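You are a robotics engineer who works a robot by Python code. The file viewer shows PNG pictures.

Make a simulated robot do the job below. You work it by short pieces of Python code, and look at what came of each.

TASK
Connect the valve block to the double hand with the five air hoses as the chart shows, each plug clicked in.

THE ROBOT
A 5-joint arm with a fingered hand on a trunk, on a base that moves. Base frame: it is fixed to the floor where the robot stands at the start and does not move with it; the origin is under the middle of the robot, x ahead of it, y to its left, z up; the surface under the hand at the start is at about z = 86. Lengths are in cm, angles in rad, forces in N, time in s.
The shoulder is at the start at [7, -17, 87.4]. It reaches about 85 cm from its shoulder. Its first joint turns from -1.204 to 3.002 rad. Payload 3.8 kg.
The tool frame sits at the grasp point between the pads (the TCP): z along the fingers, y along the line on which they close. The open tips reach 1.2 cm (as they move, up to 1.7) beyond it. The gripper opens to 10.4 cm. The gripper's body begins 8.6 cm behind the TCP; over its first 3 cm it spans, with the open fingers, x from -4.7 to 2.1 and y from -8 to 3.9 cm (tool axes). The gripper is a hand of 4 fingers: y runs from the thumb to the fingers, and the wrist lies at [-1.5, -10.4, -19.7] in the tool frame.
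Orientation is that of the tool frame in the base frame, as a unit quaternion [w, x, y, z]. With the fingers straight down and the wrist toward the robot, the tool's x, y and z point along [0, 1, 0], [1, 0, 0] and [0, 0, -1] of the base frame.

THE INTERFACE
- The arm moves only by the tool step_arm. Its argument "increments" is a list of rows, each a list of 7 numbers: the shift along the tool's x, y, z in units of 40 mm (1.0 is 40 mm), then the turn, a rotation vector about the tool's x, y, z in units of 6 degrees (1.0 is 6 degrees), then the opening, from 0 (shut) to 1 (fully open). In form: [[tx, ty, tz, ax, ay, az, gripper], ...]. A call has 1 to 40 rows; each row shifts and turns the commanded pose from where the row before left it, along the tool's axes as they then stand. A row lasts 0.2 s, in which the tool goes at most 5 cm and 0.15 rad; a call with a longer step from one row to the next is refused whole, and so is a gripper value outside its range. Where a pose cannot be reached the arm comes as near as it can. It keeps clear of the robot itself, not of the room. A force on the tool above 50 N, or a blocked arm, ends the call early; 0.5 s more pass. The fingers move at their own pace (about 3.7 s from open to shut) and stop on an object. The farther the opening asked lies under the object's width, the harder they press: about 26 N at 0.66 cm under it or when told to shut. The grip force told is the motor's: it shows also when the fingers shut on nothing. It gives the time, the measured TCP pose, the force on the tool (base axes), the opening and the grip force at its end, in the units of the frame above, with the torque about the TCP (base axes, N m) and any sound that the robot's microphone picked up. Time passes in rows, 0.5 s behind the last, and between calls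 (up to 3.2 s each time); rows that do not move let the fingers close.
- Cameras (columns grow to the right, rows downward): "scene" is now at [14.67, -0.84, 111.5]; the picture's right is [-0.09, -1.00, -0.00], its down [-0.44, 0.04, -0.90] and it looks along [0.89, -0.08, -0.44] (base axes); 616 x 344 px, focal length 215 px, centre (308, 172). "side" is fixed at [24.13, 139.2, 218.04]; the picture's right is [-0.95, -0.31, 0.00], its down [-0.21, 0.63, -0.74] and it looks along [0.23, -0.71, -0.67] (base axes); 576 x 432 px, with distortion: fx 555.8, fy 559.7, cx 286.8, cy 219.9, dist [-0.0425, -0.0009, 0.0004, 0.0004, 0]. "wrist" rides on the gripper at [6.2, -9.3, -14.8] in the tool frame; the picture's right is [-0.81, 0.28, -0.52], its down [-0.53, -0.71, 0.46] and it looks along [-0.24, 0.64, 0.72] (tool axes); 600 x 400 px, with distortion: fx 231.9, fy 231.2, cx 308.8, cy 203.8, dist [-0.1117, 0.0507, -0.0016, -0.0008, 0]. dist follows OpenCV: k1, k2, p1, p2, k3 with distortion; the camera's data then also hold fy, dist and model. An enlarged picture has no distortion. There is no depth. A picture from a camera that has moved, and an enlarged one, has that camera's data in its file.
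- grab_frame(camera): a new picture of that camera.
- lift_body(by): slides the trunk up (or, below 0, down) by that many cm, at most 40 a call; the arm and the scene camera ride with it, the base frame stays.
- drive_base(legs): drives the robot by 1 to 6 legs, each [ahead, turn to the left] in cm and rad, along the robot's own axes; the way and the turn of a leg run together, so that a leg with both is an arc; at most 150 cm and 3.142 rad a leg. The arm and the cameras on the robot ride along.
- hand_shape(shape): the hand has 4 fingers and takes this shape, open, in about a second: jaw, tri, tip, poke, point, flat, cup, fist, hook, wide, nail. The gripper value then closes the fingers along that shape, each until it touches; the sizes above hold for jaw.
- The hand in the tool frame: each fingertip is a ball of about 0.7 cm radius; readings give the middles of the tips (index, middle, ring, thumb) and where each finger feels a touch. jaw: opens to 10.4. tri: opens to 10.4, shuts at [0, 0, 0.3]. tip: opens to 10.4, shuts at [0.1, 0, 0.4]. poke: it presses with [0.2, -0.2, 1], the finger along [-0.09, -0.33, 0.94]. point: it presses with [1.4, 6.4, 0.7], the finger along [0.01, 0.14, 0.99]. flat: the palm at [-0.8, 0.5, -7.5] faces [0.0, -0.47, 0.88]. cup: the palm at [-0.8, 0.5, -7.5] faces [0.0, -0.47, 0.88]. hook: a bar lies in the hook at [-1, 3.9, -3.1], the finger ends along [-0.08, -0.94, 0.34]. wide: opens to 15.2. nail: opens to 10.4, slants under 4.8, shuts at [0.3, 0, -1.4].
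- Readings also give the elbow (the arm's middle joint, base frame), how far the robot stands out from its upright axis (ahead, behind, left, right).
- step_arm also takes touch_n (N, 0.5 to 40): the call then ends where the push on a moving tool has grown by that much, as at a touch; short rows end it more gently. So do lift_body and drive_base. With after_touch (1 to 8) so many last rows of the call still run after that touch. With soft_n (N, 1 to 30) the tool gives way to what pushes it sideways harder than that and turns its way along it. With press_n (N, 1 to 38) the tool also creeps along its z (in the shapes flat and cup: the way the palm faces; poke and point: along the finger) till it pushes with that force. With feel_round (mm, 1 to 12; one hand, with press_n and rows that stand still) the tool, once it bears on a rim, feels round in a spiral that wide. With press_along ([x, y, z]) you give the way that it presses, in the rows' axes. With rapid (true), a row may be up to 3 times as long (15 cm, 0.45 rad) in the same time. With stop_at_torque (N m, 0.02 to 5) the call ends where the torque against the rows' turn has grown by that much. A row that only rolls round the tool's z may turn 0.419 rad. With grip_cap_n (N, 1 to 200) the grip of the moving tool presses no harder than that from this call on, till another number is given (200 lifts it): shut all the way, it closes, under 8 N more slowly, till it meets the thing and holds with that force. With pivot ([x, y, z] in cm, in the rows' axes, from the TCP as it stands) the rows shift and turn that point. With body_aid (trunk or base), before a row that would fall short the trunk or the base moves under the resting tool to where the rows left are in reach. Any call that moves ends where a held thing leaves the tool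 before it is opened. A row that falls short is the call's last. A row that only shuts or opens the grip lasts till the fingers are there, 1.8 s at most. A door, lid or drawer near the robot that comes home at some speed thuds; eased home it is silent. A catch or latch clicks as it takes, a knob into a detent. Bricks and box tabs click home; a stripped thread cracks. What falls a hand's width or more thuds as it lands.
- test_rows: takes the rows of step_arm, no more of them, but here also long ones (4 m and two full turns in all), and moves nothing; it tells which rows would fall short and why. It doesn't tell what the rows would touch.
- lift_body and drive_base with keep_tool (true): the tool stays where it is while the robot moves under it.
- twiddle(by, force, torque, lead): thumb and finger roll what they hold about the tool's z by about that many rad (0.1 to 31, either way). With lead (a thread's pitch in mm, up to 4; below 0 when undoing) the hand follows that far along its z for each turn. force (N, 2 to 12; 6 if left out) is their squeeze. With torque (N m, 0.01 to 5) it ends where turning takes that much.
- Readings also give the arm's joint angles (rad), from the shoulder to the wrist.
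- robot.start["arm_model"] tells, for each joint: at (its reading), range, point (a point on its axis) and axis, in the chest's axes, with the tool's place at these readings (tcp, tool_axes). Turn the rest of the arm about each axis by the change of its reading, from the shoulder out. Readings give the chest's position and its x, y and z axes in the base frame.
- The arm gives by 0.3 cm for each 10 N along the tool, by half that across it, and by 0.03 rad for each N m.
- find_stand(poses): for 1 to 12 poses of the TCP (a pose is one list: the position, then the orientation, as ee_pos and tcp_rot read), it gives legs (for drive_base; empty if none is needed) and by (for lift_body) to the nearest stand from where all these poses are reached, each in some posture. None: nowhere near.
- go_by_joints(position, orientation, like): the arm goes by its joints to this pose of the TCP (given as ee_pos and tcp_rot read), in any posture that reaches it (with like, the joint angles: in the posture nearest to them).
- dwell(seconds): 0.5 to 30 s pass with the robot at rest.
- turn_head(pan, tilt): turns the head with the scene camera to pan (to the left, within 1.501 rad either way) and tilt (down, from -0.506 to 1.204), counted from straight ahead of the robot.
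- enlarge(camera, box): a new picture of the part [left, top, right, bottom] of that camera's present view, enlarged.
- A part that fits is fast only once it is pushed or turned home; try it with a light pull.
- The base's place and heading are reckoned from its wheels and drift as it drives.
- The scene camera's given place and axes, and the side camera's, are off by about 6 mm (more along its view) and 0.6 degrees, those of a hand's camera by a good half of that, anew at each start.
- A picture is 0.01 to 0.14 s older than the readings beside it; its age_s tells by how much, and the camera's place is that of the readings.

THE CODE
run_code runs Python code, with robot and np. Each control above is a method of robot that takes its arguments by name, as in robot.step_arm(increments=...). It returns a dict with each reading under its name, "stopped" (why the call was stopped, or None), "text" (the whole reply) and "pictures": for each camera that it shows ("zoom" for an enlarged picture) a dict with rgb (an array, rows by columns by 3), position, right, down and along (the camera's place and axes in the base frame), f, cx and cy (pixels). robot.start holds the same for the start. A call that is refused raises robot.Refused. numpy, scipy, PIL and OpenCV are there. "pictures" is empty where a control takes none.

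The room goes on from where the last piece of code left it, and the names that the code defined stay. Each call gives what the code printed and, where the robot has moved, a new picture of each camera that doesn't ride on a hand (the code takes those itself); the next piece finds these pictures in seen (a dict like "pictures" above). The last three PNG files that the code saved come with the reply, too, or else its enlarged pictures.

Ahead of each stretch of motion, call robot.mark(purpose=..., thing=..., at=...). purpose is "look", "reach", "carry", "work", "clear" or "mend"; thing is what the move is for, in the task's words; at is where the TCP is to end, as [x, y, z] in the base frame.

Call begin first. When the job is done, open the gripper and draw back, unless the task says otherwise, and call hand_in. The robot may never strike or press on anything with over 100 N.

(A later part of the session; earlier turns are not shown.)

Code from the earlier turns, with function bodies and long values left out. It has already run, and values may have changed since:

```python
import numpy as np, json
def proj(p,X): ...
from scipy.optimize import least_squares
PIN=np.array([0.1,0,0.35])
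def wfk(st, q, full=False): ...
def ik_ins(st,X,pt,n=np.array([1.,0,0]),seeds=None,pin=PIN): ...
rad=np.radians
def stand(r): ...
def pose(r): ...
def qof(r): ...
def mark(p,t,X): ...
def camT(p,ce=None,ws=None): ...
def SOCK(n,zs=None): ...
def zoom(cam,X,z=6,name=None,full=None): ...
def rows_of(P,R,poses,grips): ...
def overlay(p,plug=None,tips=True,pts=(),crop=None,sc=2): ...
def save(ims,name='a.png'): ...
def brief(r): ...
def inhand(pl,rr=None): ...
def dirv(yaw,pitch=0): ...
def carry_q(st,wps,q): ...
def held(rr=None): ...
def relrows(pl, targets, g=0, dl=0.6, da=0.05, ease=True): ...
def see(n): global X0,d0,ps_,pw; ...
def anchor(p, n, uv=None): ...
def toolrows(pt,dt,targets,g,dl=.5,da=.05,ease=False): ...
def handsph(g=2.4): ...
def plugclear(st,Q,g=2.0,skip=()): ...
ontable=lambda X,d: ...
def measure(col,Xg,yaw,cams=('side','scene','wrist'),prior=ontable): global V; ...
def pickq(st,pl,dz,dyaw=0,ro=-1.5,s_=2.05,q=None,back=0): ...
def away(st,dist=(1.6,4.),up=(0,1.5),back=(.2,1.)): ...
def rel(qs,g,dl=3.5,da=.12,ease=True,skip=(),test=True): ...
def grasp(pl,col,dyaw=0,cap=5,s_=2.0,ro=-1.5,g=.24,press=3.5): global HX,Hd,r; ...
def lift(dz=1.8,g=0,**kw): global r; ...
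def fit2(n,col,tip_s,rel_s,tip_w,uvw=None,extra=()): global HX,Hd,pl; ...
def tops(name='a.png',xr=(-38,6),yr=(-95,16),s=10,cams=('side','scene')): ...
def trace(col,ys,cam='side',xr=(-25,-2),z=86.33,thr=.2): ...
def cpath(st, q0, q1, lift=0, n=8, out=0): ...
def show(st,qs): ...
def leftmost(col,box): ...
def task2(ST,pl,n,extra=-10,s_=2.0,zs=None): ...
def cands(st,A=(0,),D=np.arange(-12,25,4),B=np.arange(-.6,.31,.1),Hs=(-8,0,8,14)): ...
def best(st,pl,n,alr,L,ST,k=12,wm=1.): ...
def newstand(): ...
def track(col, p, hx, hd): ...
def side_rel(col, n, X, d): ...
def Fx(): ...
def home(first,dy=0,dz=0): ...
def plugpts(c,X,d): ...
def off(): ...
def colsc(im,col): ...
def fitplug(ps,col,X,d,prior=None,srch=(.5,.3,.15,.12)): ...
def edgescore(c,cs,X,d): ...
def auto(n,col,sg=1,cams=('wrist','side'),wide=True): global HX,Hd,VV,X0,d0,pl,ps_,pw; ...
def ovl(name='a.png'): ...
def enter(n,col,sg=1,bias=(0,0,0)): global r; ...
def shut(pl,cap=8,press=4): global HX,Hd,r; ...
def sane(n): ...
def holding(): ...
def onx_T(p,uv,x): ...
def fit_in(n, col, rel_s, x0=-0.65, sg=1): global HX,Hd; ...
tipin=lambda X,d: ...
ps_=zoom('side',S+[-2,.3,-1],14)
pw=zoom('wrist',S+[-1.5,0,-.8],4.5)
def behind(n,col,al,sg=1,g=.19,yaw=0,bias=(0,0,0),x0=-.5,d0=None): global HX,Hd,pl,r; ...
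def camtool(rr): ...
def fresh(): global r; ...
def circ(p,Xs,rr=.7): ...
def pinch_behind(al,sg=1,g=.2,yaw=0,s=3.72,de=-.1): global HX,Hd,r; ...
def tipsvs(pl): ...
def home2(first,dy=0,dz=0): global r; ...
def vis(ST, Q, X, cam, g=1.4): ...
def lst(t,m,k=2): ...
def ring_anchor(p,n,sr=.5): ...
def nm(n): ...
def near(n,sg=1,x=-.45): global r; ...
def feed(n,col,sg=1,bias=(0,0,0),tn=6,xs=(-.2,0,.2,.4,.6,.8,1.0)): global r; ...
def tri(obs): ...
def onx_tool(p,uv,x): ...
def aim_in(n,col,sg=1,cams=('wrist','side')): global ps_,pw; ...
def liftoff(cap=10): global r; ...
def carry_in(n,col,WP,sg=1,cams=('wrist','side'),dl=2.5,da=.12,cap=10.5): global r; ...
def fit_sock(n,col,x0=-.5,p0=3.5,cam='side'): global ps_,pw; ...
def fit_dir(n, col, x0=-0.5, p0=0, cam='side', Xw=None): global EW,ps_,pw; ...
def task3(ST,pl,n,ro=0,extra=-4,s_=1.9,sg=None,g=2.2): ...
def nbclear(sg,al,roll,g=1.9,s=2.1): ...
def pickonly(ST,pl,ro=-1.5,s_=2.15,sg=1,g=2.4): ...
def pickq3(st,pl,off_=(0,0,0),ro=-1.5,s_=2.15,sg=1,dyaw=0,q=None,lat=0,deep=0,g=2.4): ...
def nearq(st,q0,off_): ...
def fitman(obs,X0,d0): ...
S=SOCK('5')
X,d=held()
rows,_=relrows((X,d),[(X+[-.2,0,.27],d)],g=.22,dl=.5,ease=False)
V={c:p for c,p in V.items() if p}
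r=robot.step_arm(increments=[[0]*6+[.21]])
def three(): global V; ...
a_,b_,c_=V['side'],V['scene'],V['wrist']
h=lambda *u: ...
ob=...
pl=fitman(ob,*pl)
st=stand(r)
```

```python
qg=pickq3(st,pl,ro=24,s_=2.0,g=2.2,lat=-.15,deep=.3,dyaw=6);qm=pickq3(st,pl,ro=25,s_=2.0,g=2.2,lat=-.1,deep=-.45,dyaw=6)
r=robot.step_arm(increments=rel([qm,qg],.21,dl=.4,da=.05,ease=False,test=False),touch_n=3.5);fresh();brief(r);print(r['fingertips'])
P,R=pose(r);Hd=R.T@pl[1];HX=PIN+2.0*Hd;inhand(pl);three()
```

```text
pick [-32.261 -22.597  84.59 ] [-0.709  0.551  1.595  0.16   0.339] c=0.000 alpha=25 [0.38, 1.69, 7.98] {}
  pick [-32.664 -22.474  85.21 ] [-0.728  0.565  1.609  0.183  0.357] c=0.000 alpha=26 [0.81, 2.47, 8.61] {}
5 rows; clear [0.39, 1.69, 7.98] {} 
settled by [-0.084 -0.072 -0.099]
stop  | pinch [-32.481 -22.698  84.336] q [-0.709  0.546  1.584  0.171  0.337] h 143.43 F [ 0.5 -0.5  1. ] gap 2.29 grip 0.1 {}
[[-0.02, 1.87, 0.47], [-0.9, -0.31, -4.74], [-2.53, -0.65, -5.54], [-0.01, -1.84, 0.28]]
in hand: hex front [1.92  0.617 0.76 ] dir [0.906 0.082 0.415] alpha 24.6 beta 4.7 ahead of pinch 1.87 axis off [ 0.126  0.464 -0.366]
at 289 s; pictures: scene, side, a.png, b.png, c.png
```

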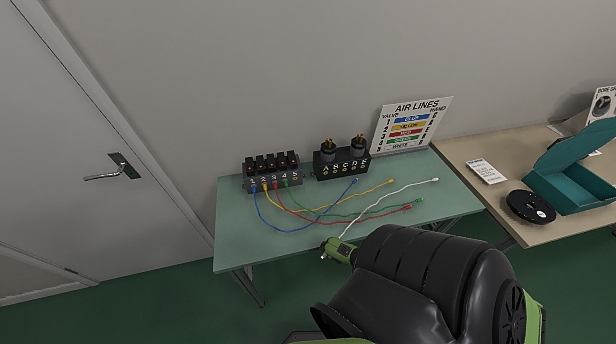

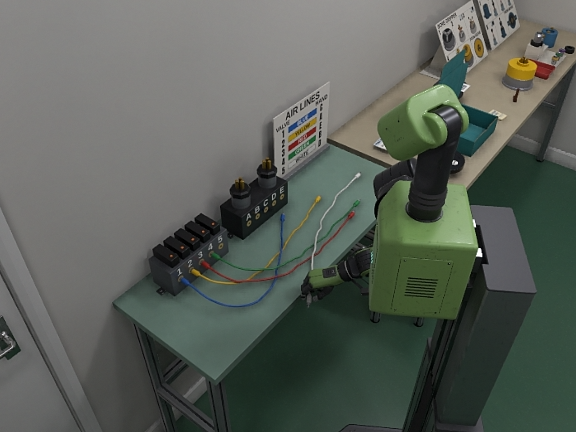

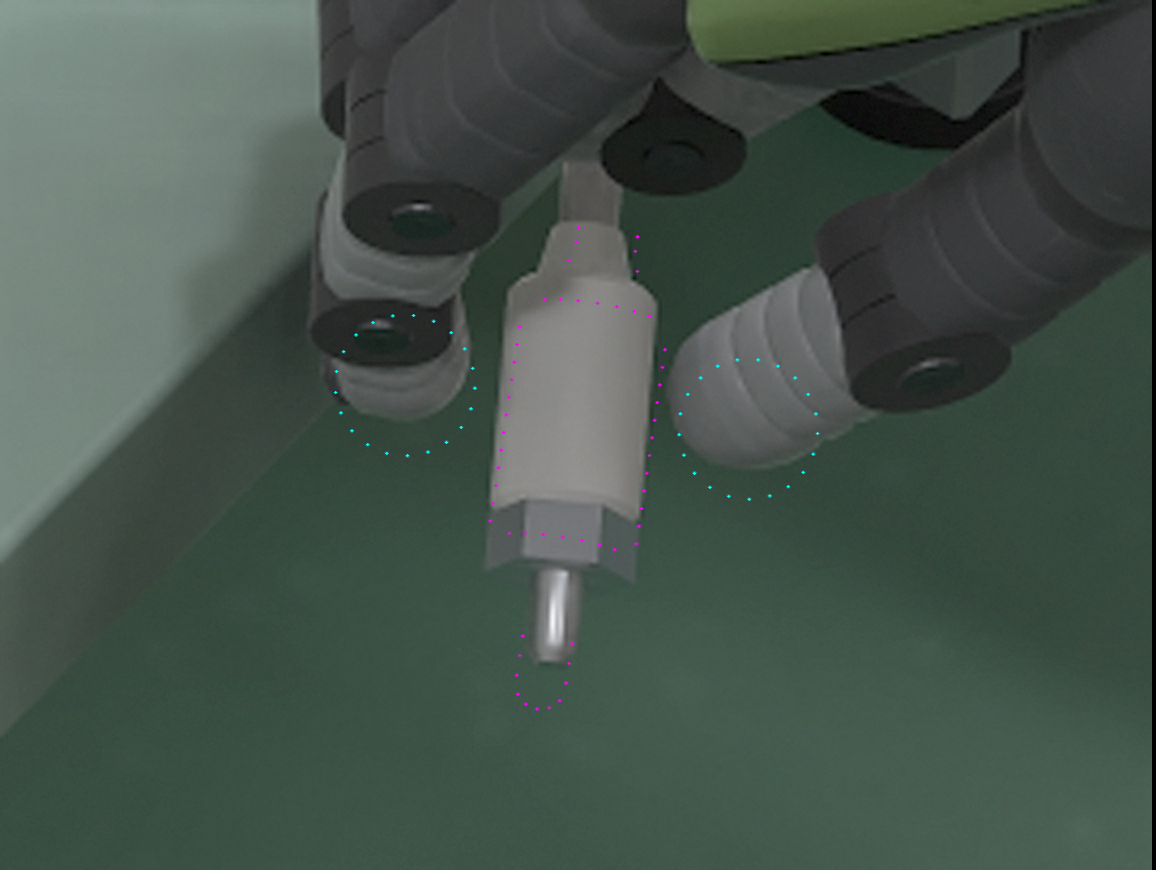

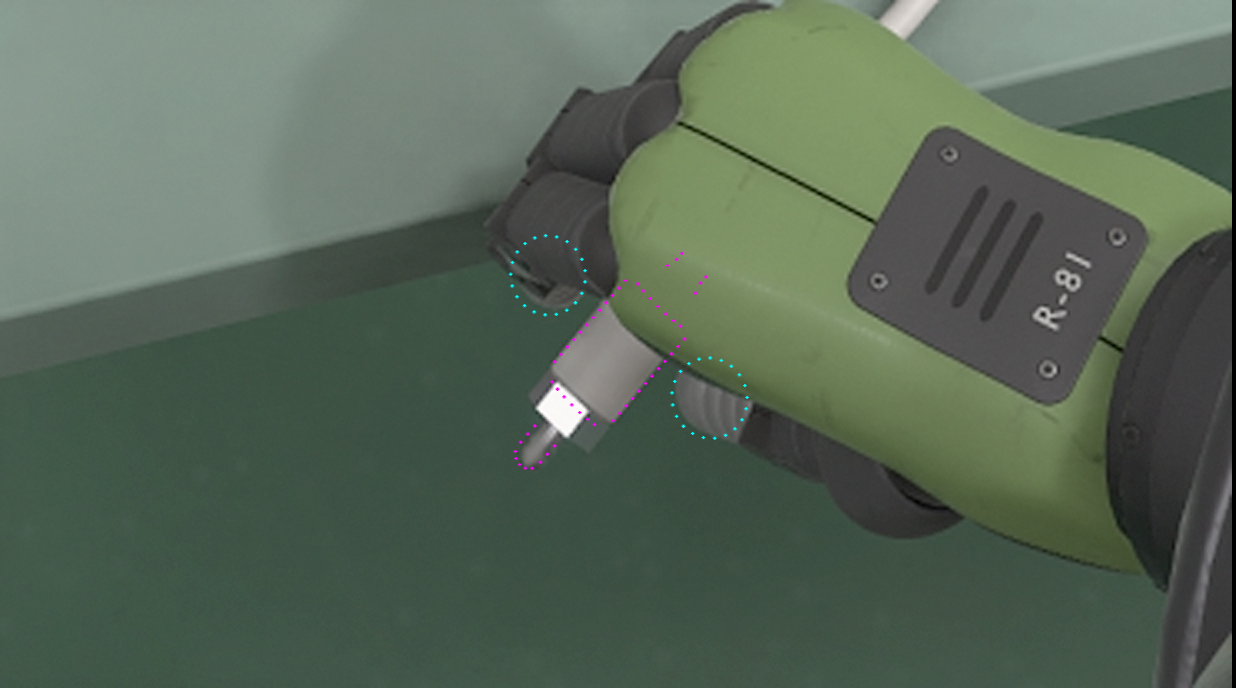

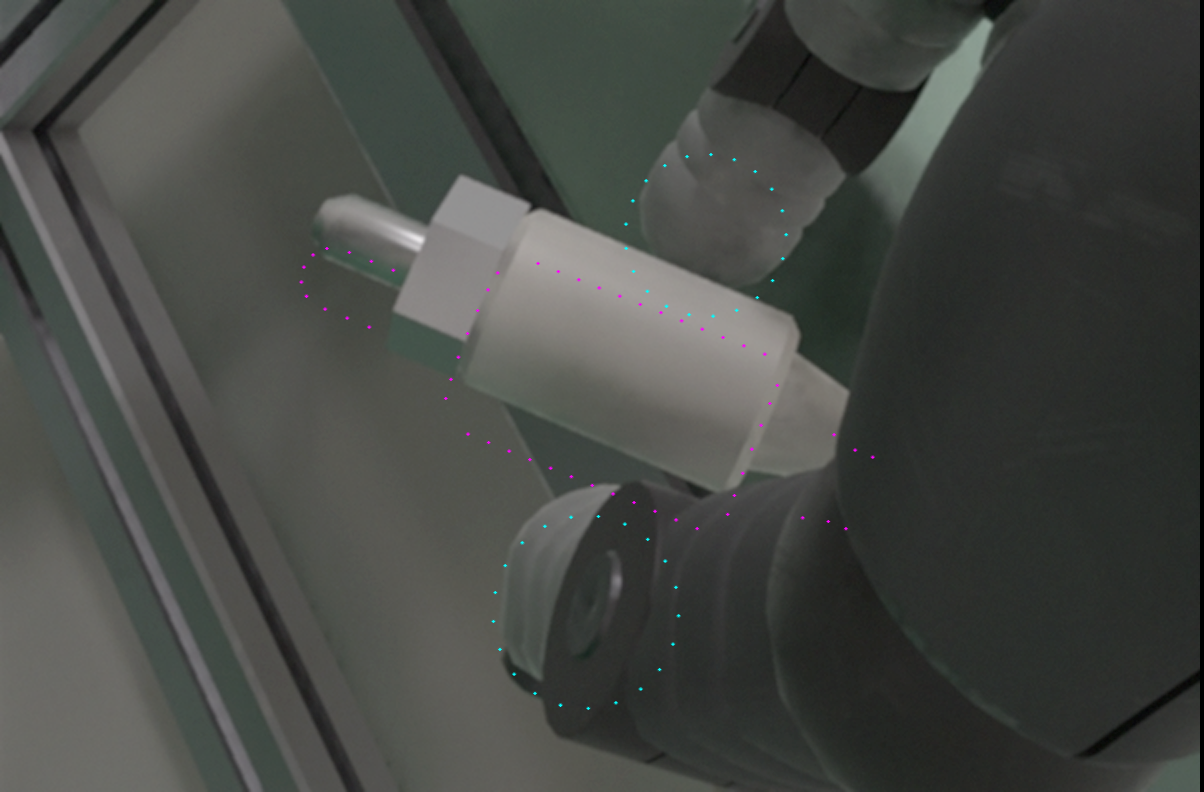

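```python
r=robot.step_arm(increments=[[0]*6+[0]]*2,grip_cap_n=6.5);fresh();brief(r);print(r['fingertips']);three()
```

```text
settled by [-0.08  -0.064 -0.105]
stop  | pinch [-32.475 -22.7    84.339] q [-0.708  0.547  1.582  0.174  0.336] h 143.43 F [-0.6 -0.5 -0.2] gap 0.93 grip 5.9 {'mean force': [-0.09, 0.12, 0.27], 'touch': [[0.15, 0.52, 0.2], None, None, [-0.02, -0.85, 0.17]]}
[[0.09, 1.05, 0.44], [-0.92, -0.29, -5.24], [-2.46, -0.76, -6.04], [0.01, -1.31, 0.29]]
at 291 s; pictures: scene, side, a.png, b.png, c.png
```

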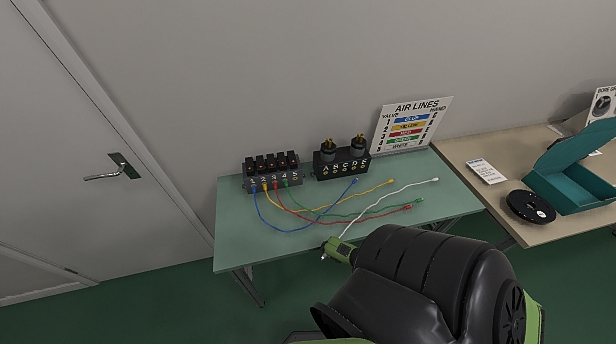

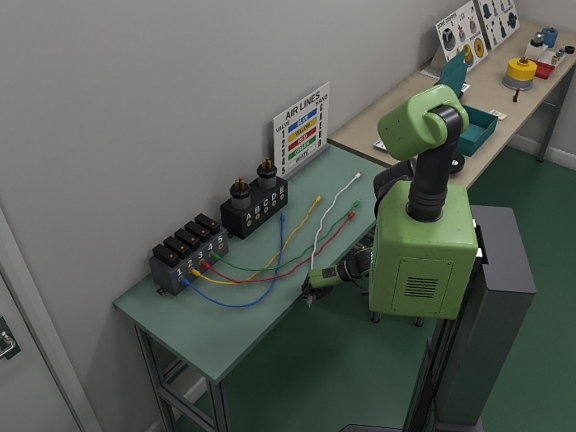

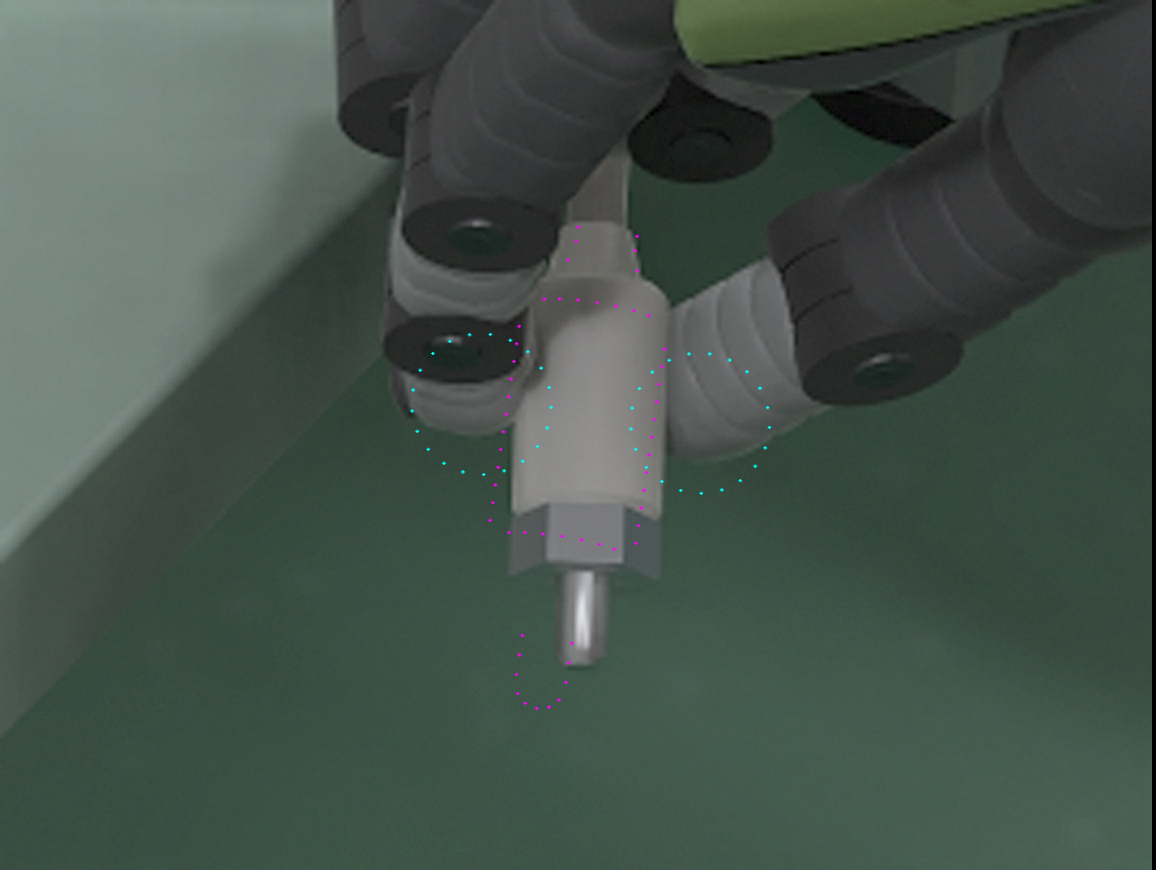

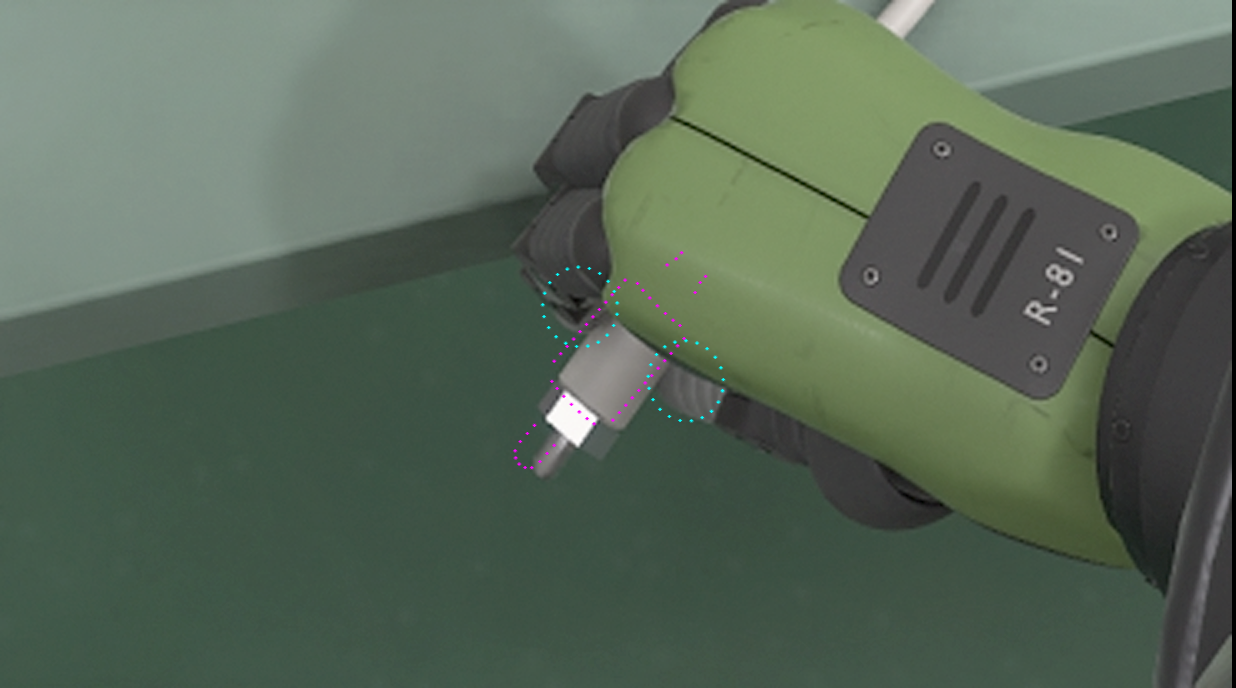

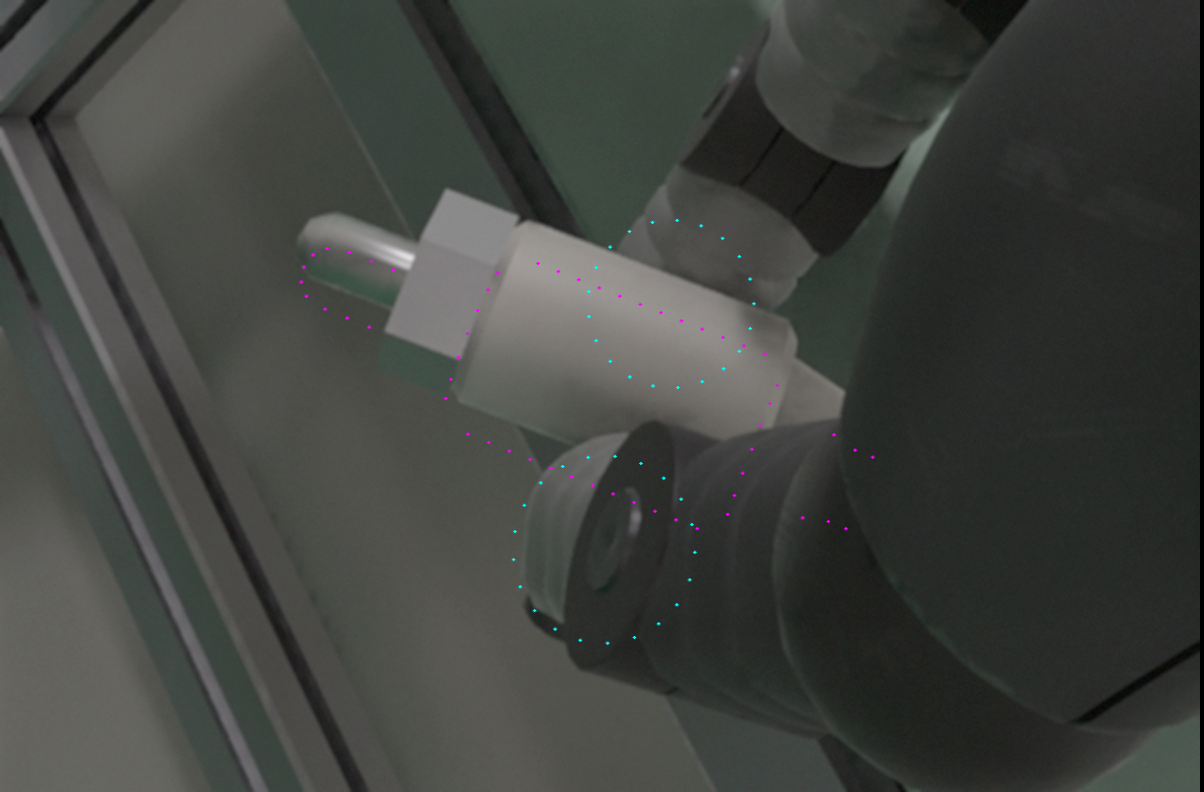

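```python
a=rad(22);Hd=np.array([np.cos(a),0,np.sin(a)]);HX=np.array([.25,-.1,-.12])+2.0*Hd
WP=[((-34.2,-19.8,86.8),123,-17),((-31,-13,90.3),112,-4),((-26,-7,93),90),((-17,-8,95.3),52),((-8,-14.8,95),15),((-3.8,-18,92.4),0),(S+[-2.2,-.05,.05],-1)]
def carry(n,col,WP,dl=2.5,da=.1,cap=8):
    global r
    st=stand(r);qs=carry_q(st,WP,qof(r));rows=rel(qs,0,dl=dl,da=da,test=False)
    tx=robot.test_rows(increments=rows)['text'];assert 'every row' in tx,tx
    mark('carry',col+' air hose plug to '+nm(n),wfk(st,qs[-1])[0])
    r=robot.step_arm(increments=rows,grip_cap_n=cap);fresh();brief(r);print(r['fingertips'])
carry('5','white',WP,cap=6.5);see('5')
```

```text
((-34.2, -19.8, 86.8), 123, -17) [-0.726  0.574  1.535  0.424  0.484] c=0.021 roll -31 [2.01, 4.25, 9.49]
   ((-31, -13, 90.3), 112, -4) [-0.649  0.511  1.744  0.069  0.747] c=0.000 roll -26 [2.85, 5.14, 10.75]
   ((-26, -7, 93), 90) [-0.423  0.353  1.972 -0.724  0.952] c=0.000 roll -7 [5.6, 7.87, 13.58]
   ((-17, -8, 95.3), 52) [-0.079  0.348  1.881 -1.365  1.492] c=0.000 roll 13 [7.78, 9.89, 15.7]
   ((-8, -14.8, 95), 15) [ 0.148  0.421  1.577 -1.523  2.029] c=0.000 roll 19 [7.34, 8.76, 12.62]
   ((-3.8, -18, 92.4), 0) [ 0.283  0.427  1.285 -1.445  2.223] c=0.000 roll 21 [4.68, 5.5, 8.97]
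   (array([ -2.2  , -18.05 ,  91.668]), -1) [ 0.341  0.422  1.172 -1.387  2.22 ] c=0.000 roll 22 [3.48, 3.96, 7.25]
32 rows; clear [0.89, 2.04, 7.25] {'4': 1.73} 
settled by [0.007 0.075 0.045]
stop  | pinch [ -4.061 -17.788  91.258] q [ 0.346  0.421  1.171 -1.388  2.213] h 143.43 F [-0.2 -0.2 -0.5] gap 1.05 grip 6.4 {'touch': [[0.12, 0.5, 0.29], None, None, [0.14, -0.85, 0.18]]}
[[0.09, 1.05, 0.44], [-0.83, -0.27, -5.87], [-2.47, -0.52, -6.5], [0.09, -1.44, 0.16]]
[ -2.099 -17.903  91.753] [ 1.    -0.013  0.001] (array([208.07 , 179.441]), array([-0.002, -0.023]), np.float64(1.10384582178823), 59) None
at 297 s; pictures: scene, side, a.png, b.png
```

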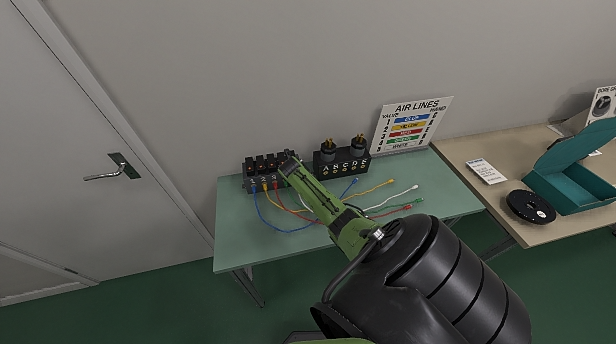

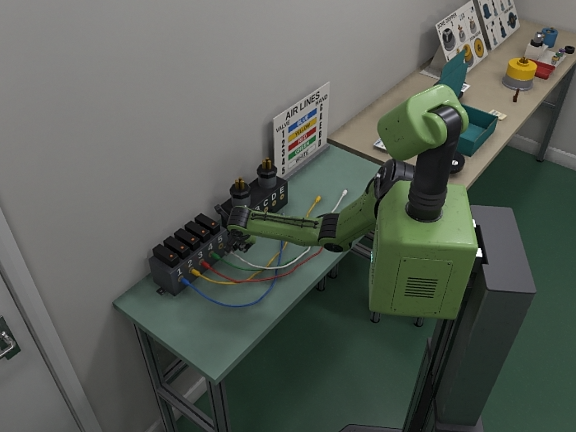

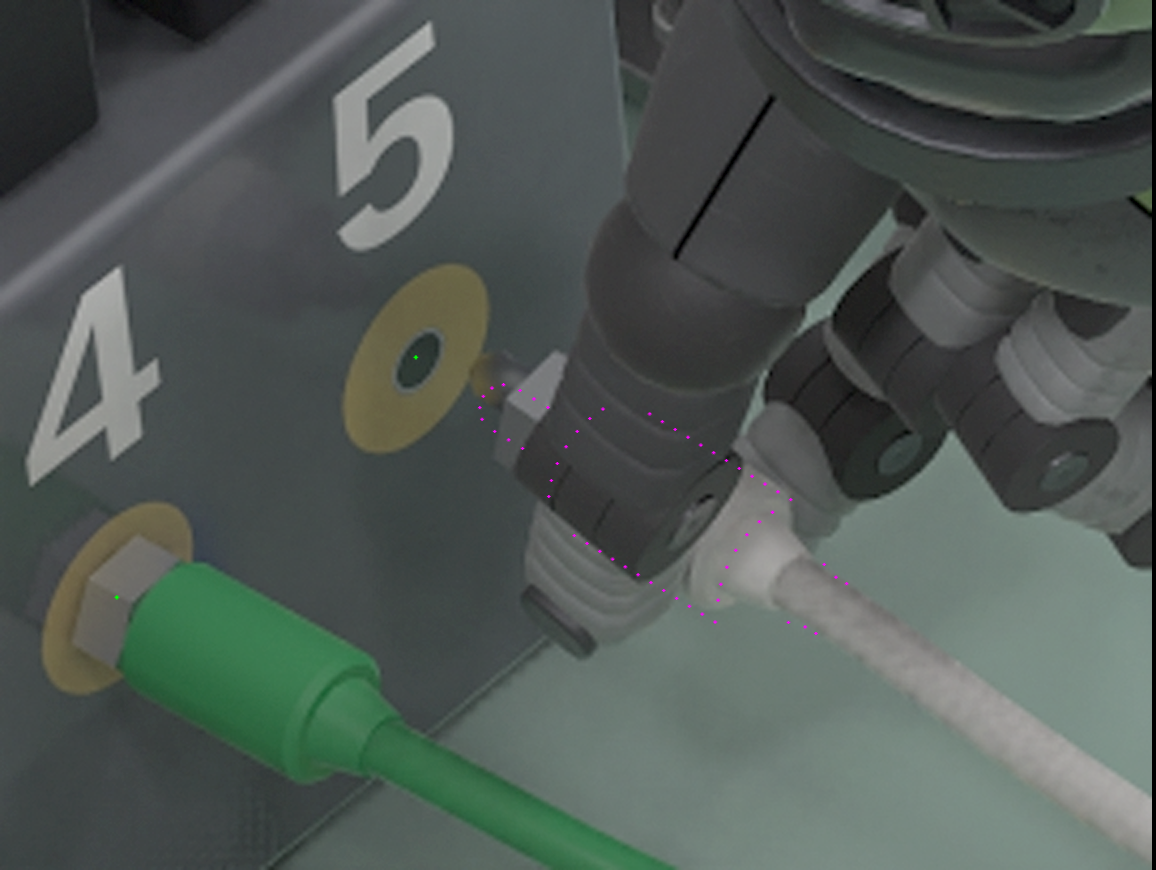

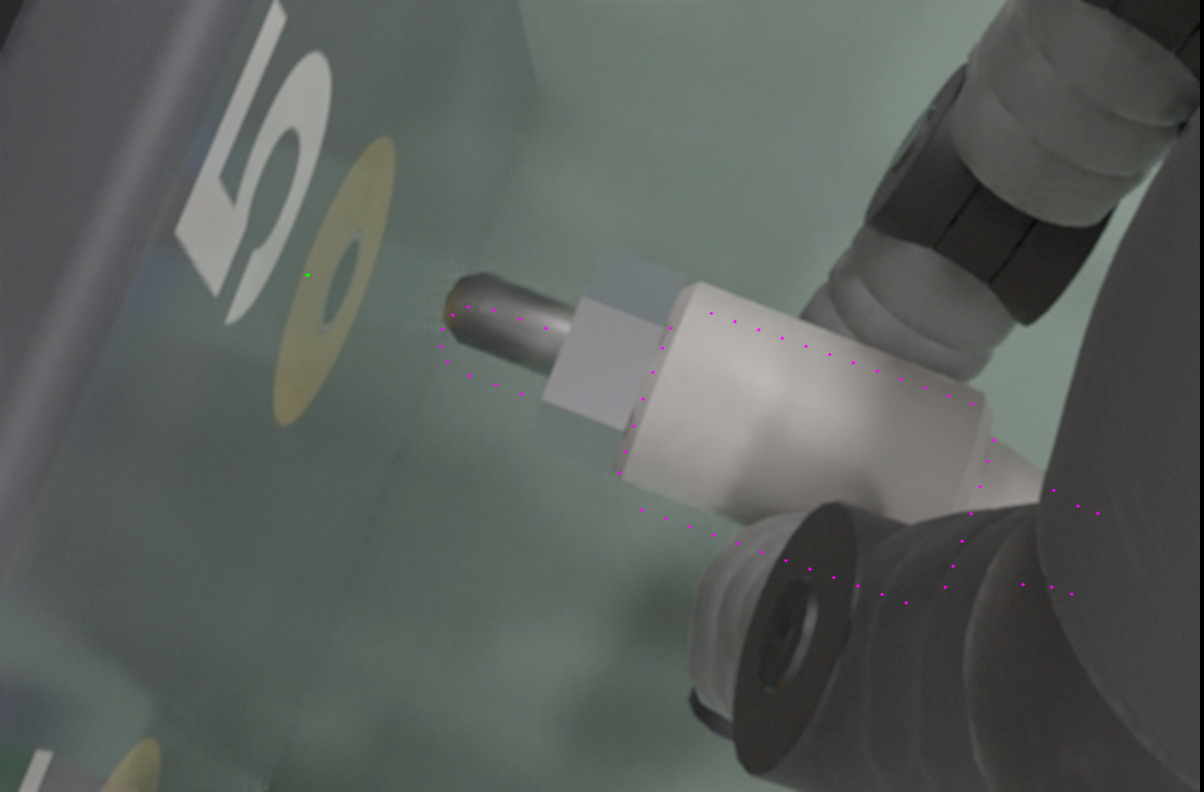

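```python
e=ring_anchor(pw,'5');ring_anchor(ps_,'5')
pl=fitman([(pw,1,h(450,302),2),(pw,-.68,h(660,380),2),(pw,-2.92,h(946,492),2),(ps_,.8,h(495,378),1),(ps_,-3.6,h(793,578),1)],*held())
def sethand(pl,e):
    global HX,Hd
    HX,Hd=inhand((pl[0]-e,pl[1]))
sethand(pl,e);print('tip',pl[0]+pl[1]-S)
save([overlay(p,pl,crop=pl[0]-1.1*pl[1],tips=False) for p in(ps_,pw)])
```

```text
anchor wrist [0.211 0.036 0.04 ]
anchor side [ 0.017 -0.008  0.018]
[ -1.826 -18.05   91.831  -2.624  -0.088] [-0.07 -0.06  0.01  0.01  0.07  0.01 -0.02  0.06 -0.01  0.01]
in hand: hex front [2.203 0.055 0.559] dir [0.93  0.031 0.365] alpha 21.4 beta 1.8 ahead of pinch 2.03 axis off [ 0.21  -0.009 -0.534]
tip [-0.827 -0.096  0.211]
at 297 s; pictures: a.png
```

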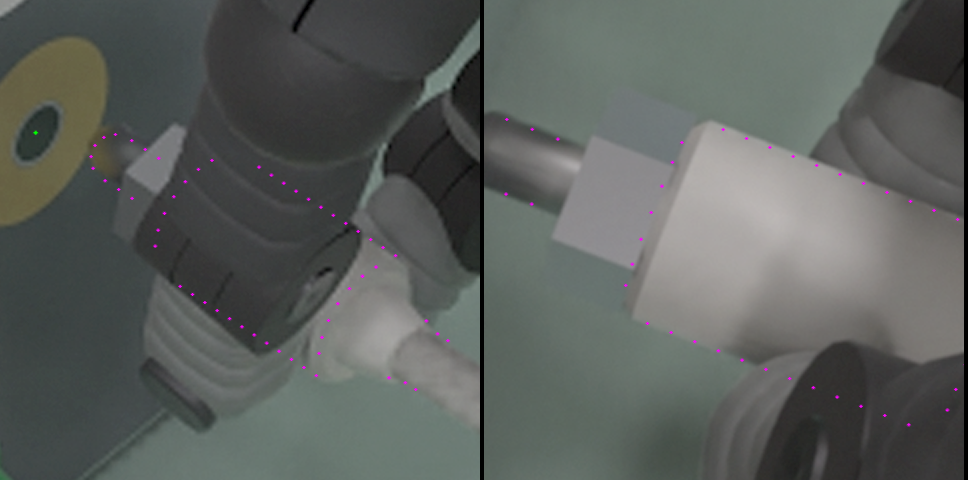

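```python
def feed(n,col,sg=1,bias=(0,0,0),tn=6,xs=(-.2,0,.2,.4,.6,.8,1.0),cap=12):
    global r
    dd=dirv(0,0);S=SOCK(n)+np.array(bias);st=stand(r);q=qof(r);P,R=wfk(st,q);hx=R.T@(pl[0]-P);hd=R.T@pl[1];Q=[]
    x0=min((pl[0]+pl[1])[0]+.1,-.3)
    for x_ in(x0,)+tuple(xs):
        q,c=ik_ins(st,S+[x_,0,0]-dd,hd,dd,[q],pin=hx);Q.append(q);assert c<.02
    Q=[(qof(r)+Q[0])/2]+Q
    mark('work',col+' air hose plug into '+nm(n),wfk(st,Q[-1])[0])
    r=robot.step_arm(increments=rows_of(P,R,[wfk(st,q) for q in Q],[0]*len(Q)),touch_n=tn,grip_cap_n=cap);fresh();brief(r)
near('5',x=-.4);see('5');e=ring_anchor(pw,'5');X,d=held();pl=(X+e,d);t=pl[0]+pl[1]-S;print('tip',t,d)
save([overlay(p,pl,crop=pl[0]-.6*pl[1],tips=False) for p in(ps_,pw)],'c.png')
if np.linalg.norm(t[1:])<.3 and holding():
    feed('5','white',cap=9);see('5')
```

```text
to [ 0.345  0.426  1.156 -1.346  2.163] 2 rows [2.82, 3.19, 6.59]
settled by [ 0.049  0.083 -0.081]
stop  | pinch [ -3.665 -17.759  91.072] q [ 0.349  0.424  1.152 -1.351  2.169] h 143.43 F [ 0.7 -0.3 -0.4] gap 1.05 grip 6.3 {'touch': [[0.08, 0.45, 0.29], None, None, [0.09, -0.96, 0.01]]}
[ -1.632 -17.951  91.618] [1.    0.004 0.004] (array([223.404, 179.435]), array([ 0.   , -0.021]), np.float64(1.1041001403376813), 60) None
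anchor wrist [ 0.176 -0.056  0.047]
tip [-0.455 -0.004  0.05 ] [1.    0.004 0.004]
settled by [-0.008  0.062  0.008]
stop stopped in row 9: the force on the tool changed by as much as was asked; the commanded pose now lies on the row's line, as far along as the tool got | pinch [ -2.846 -17.942  90.86 ] q [ 0.391  0.425  1.081 -1.326  2.149] h 143.36 F [-3.3  0.3 -1.2] gap 1.07 grip 9.1 {'touch': [[0.08, 0.62, 0.34], None, None, [-0.04, -0.88, 0.01]]}
[ -0.809 -18.141  91.387] [ 1.     0.001 -0.005] (array([238.738, 194.718]), array([-0.001, -0.019]), np.float64(1.1043218068791278), 51) None
at 301 s; pictures: scene, side, c.png, a.png, b.png
```

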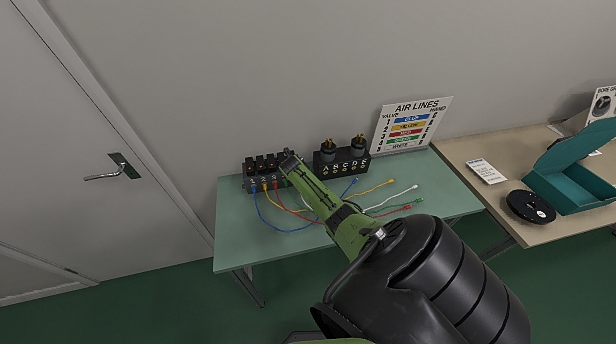

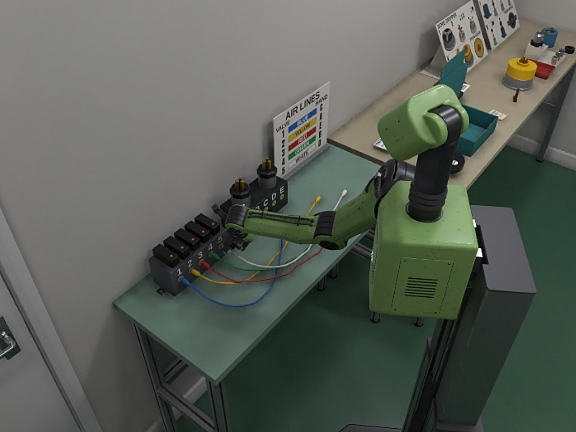

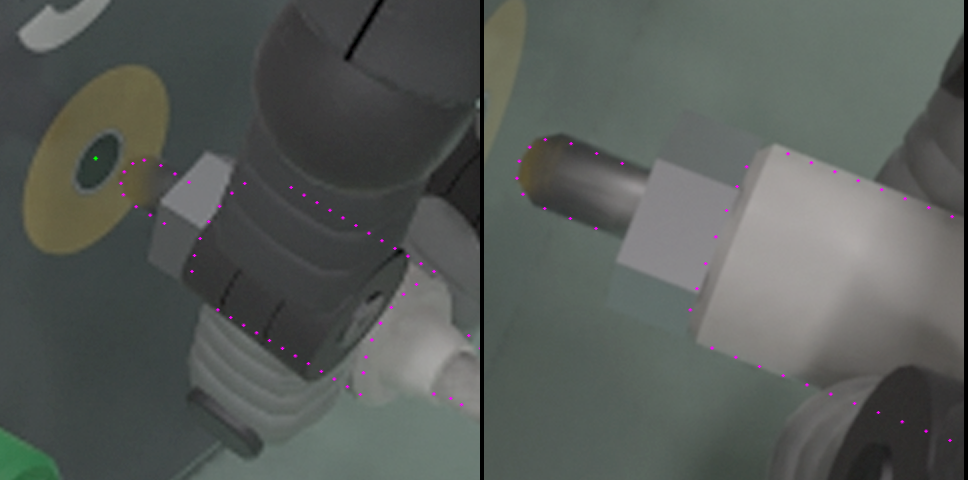

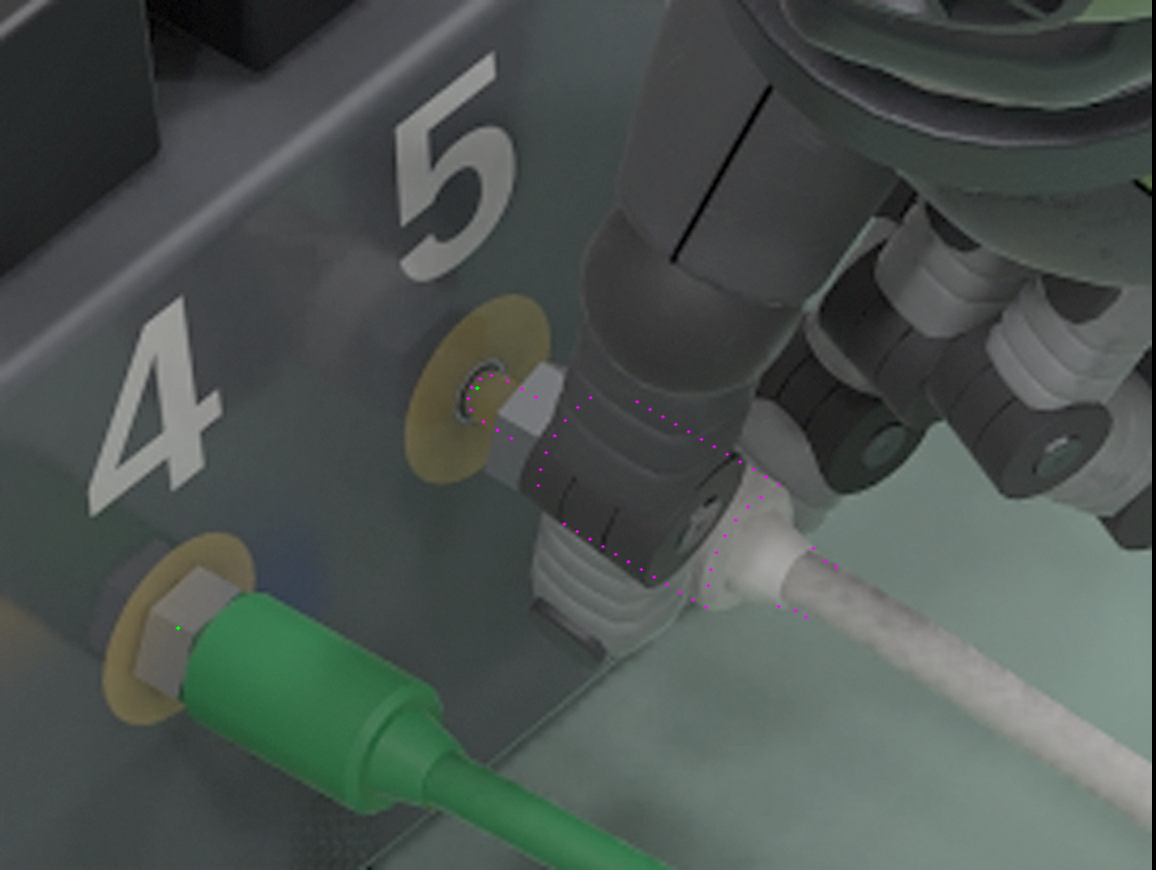

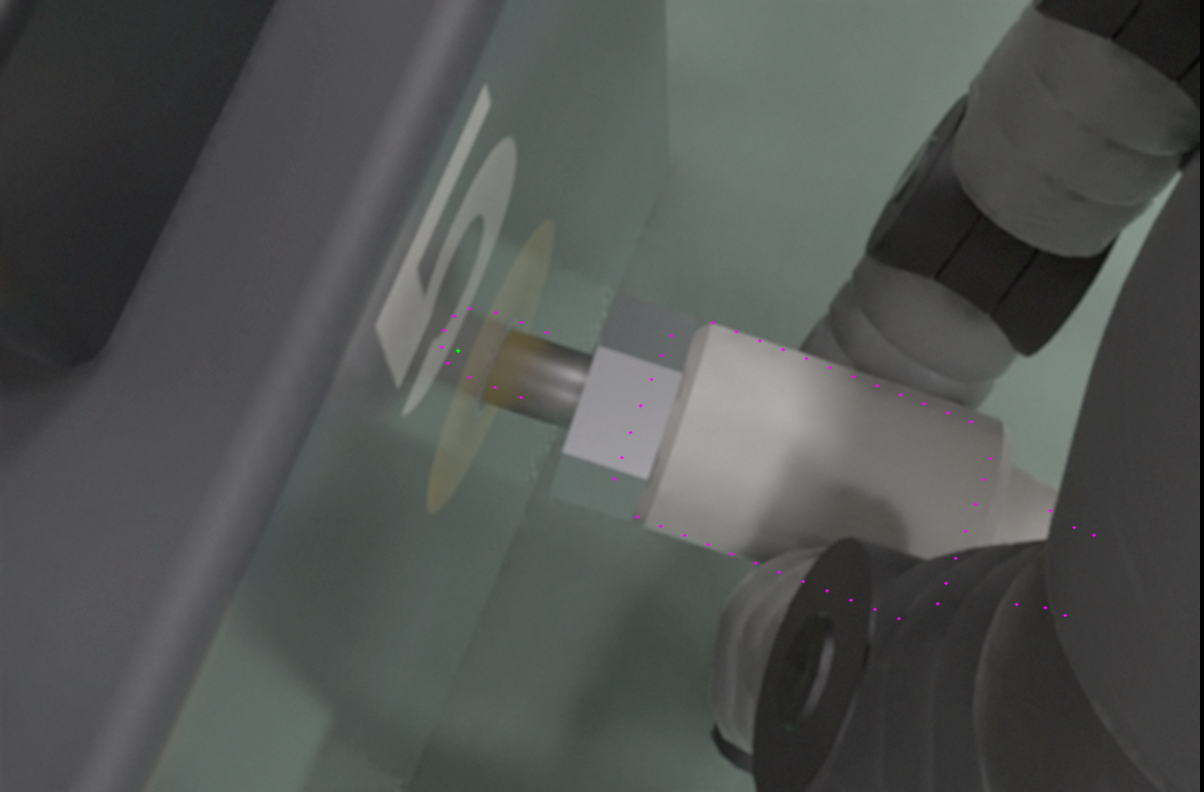

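```python
def fit_eye(n,wr,sd,ring_w=None):
    # pin through the socket; wr, sd: (s,uv) in the wrist and far pictures (2x px)
    S=SOCK(n)
    if ring_w is None:ring_anchor(pw,n)
    else:anchor(pw,n,h(*ring_w))
    obs=[(pw,s_,h(*uv),2) for s_,uv in wr]+[(ps_,s_,h(*uv),1) for s_,uv in sd]
    def f(v):
        o=[v[3:]/.5]
        for p,s_,uv,w in obs:
            c=camT(p);X=S+np.r_[0,v[3:]]+(v[0]+s_)*dirv(v[1],v[2]);o.append(w*(proj(c,X)[0]-uv)*((X-c['position'])@c['along'])/c['f'])
        return np.concatenate(o)
    so=least_squares(f,[-.6,0,0,0,0]);v=so.x;d=dirv(v[1],v[2]);X=S+np.r_[0,v[3:]]+v[0]*d
    print('hex %.2f yaw %.1f pitch %.1f'%tuple(v[:3]),so.fun.round(2),'pinch off axis',(X-2.1*d-S)[1:]);return X,d
pl=fit_eye('5',[(-.68,(676,424)),(-2.92,(971,520))],[(-3.6,(797,572))],(490,367))
```

```text
anchor wrist [ 0.25  -0.019  0.042]
hex -0.70 yaw 4.0 pitch 4.0 [-0.02  0.   -0.02  0.02 -0.    0.01  0.05 -0.01] pinch off axis [-0.202 -0.193]
at 301 s; pictures: none, as the robot has not moved
```

```python
def push(dx,dy=0,dz=0,tn=8,cap=13,first=.1):
    global r
    X,d=held();rows,end=relrows((X,d),[(X+[first,dy,dz],d),(X+[dx,dy,dz],d)],g=0,dl=.13,ease=False)
    r=robot.step_arm(increments=rows,touch_n=tn,grip_cap_n=cap);fresh();brief(r);print(r['fingertips'])
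push(.65,.17,.15,tn=8,cap=12);see('5')
```

```text
to [ 0.417  0.424  1.046 -1.314  2.141] 7 rows [1.25, 1.61, 5.12]
settled by [ 0.009 -0.06  -0.091]
stop stopped in row 7: the force on the tool changed by as much as was asked; the commanded pose now lies on the row's line, as far along as the tool got | pinch [ -2.614 -17.717  90.662] q [ 0.404  0.421  1.054 -1.314  2.152] h 143.36 F [-4.4 -0.6 -0.1] gap 1.0 grip 11.7 {'touch': [[0.26, 0.6, 0.17], None, None, [0.2, -0.71, 0.01]]}
[[0.19, 1.02, 0.45], [-0.83, -0.27, -5.87], [-2.47, -0.52, -6.5], [0.08, -1.33, 0.21]]
[ -0.576 -17.925  91.185] [ 1.    -0.001 -0.006] (array([253.968, 179.257]), array([ 0.004, -0.014]), np.float64(1.0976170615266376), 42) None
at 303 s; pictures: scene, side, a.png, b.png
```

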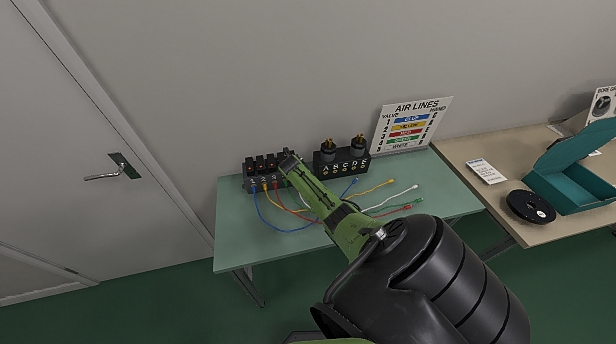

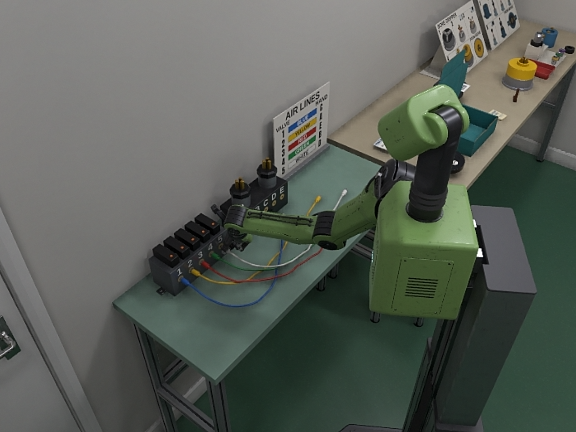

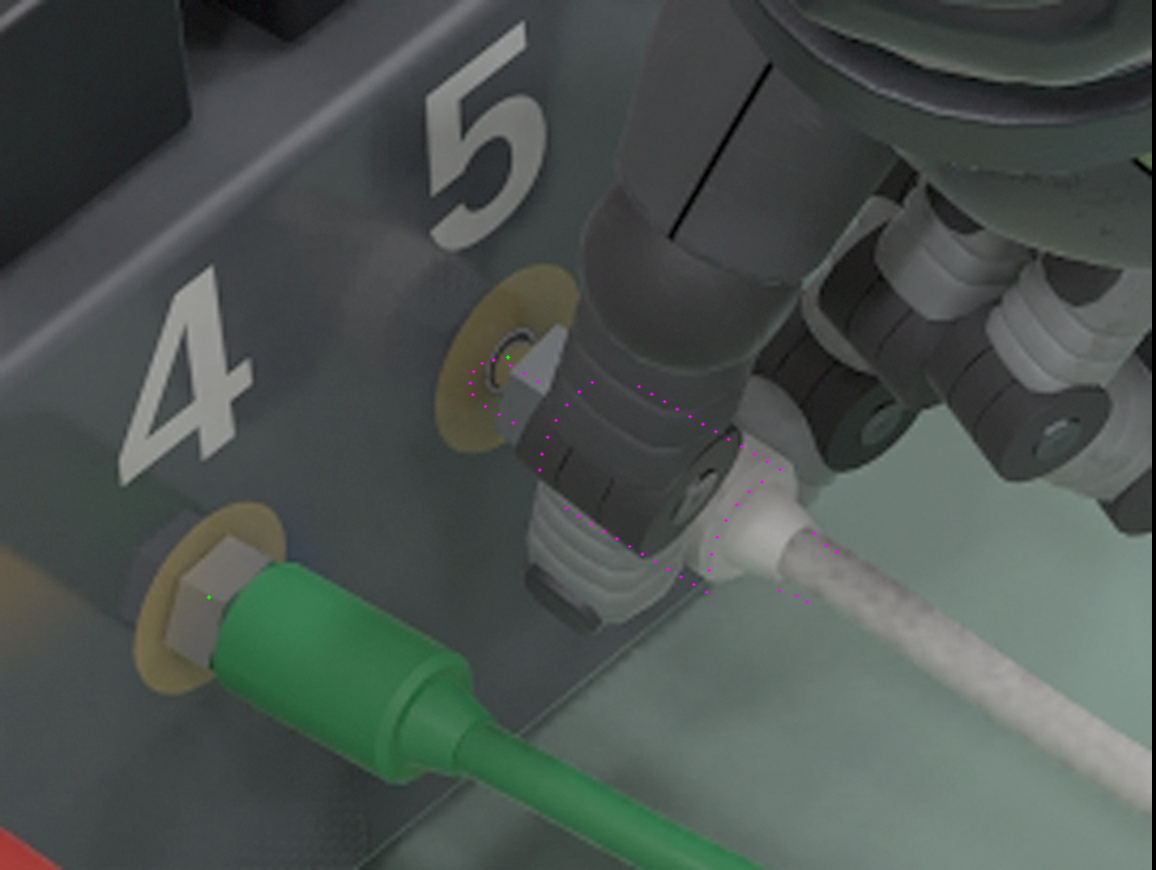

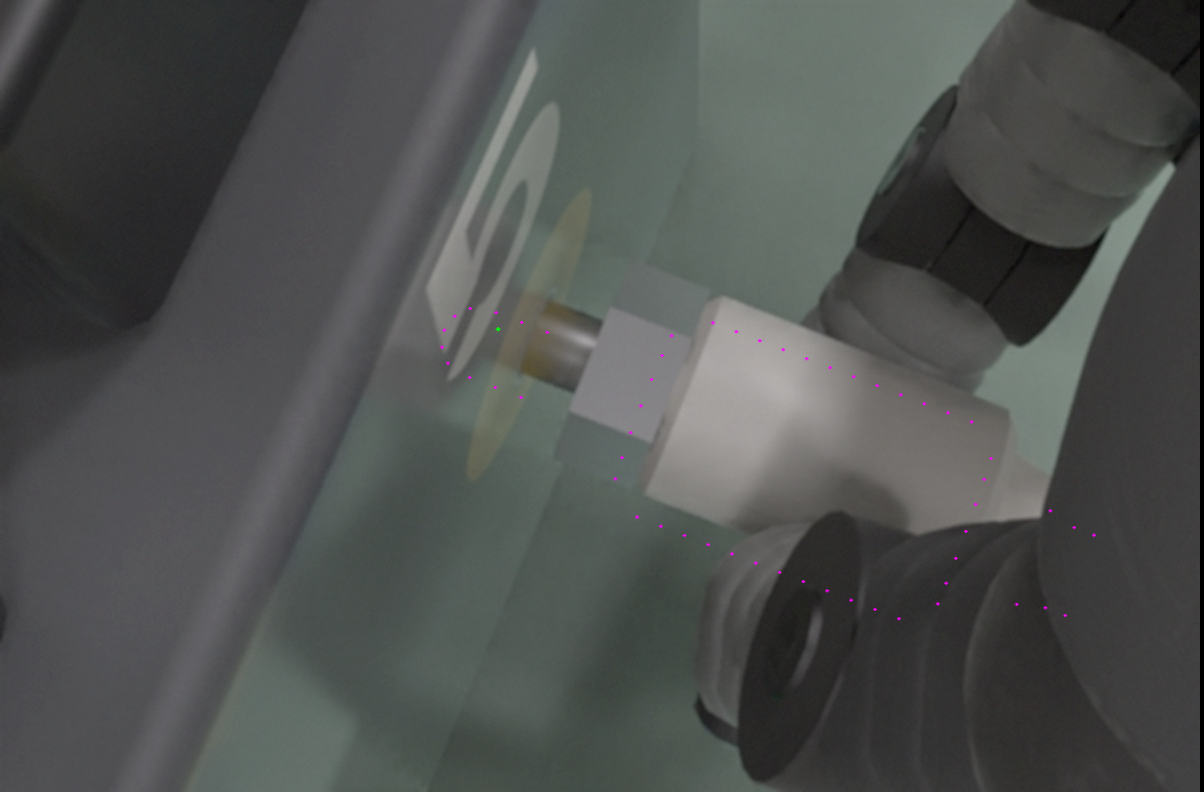

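```python
pl=fit_eye('5',[(-.68,(683,395)),(-2.92,(970,510))],[(-3.6,(794,551))],(530,335));inhand((pl[0]-[.22,0,.05],pl[1]))
```

```text
anchor wrist [0.222 0.047 0.024]
hex -0.47 yaw 0.1 pitch 5.2 [-0.01  0.   -0.04 -0.01  0.02  0.02  0.03  0.  ] pinch off axis [-0.008 -0.233]
in hand: hex front [ 2.228 -0.     0.198] dir [ 0.96  -0.008  0.281] alpha 16.3 beta -0.4 ahead of pinch 2.00 axis off [ 0.209  0.015 -0.714]
at 303 s; pictures: none, as the robot has not moved
```

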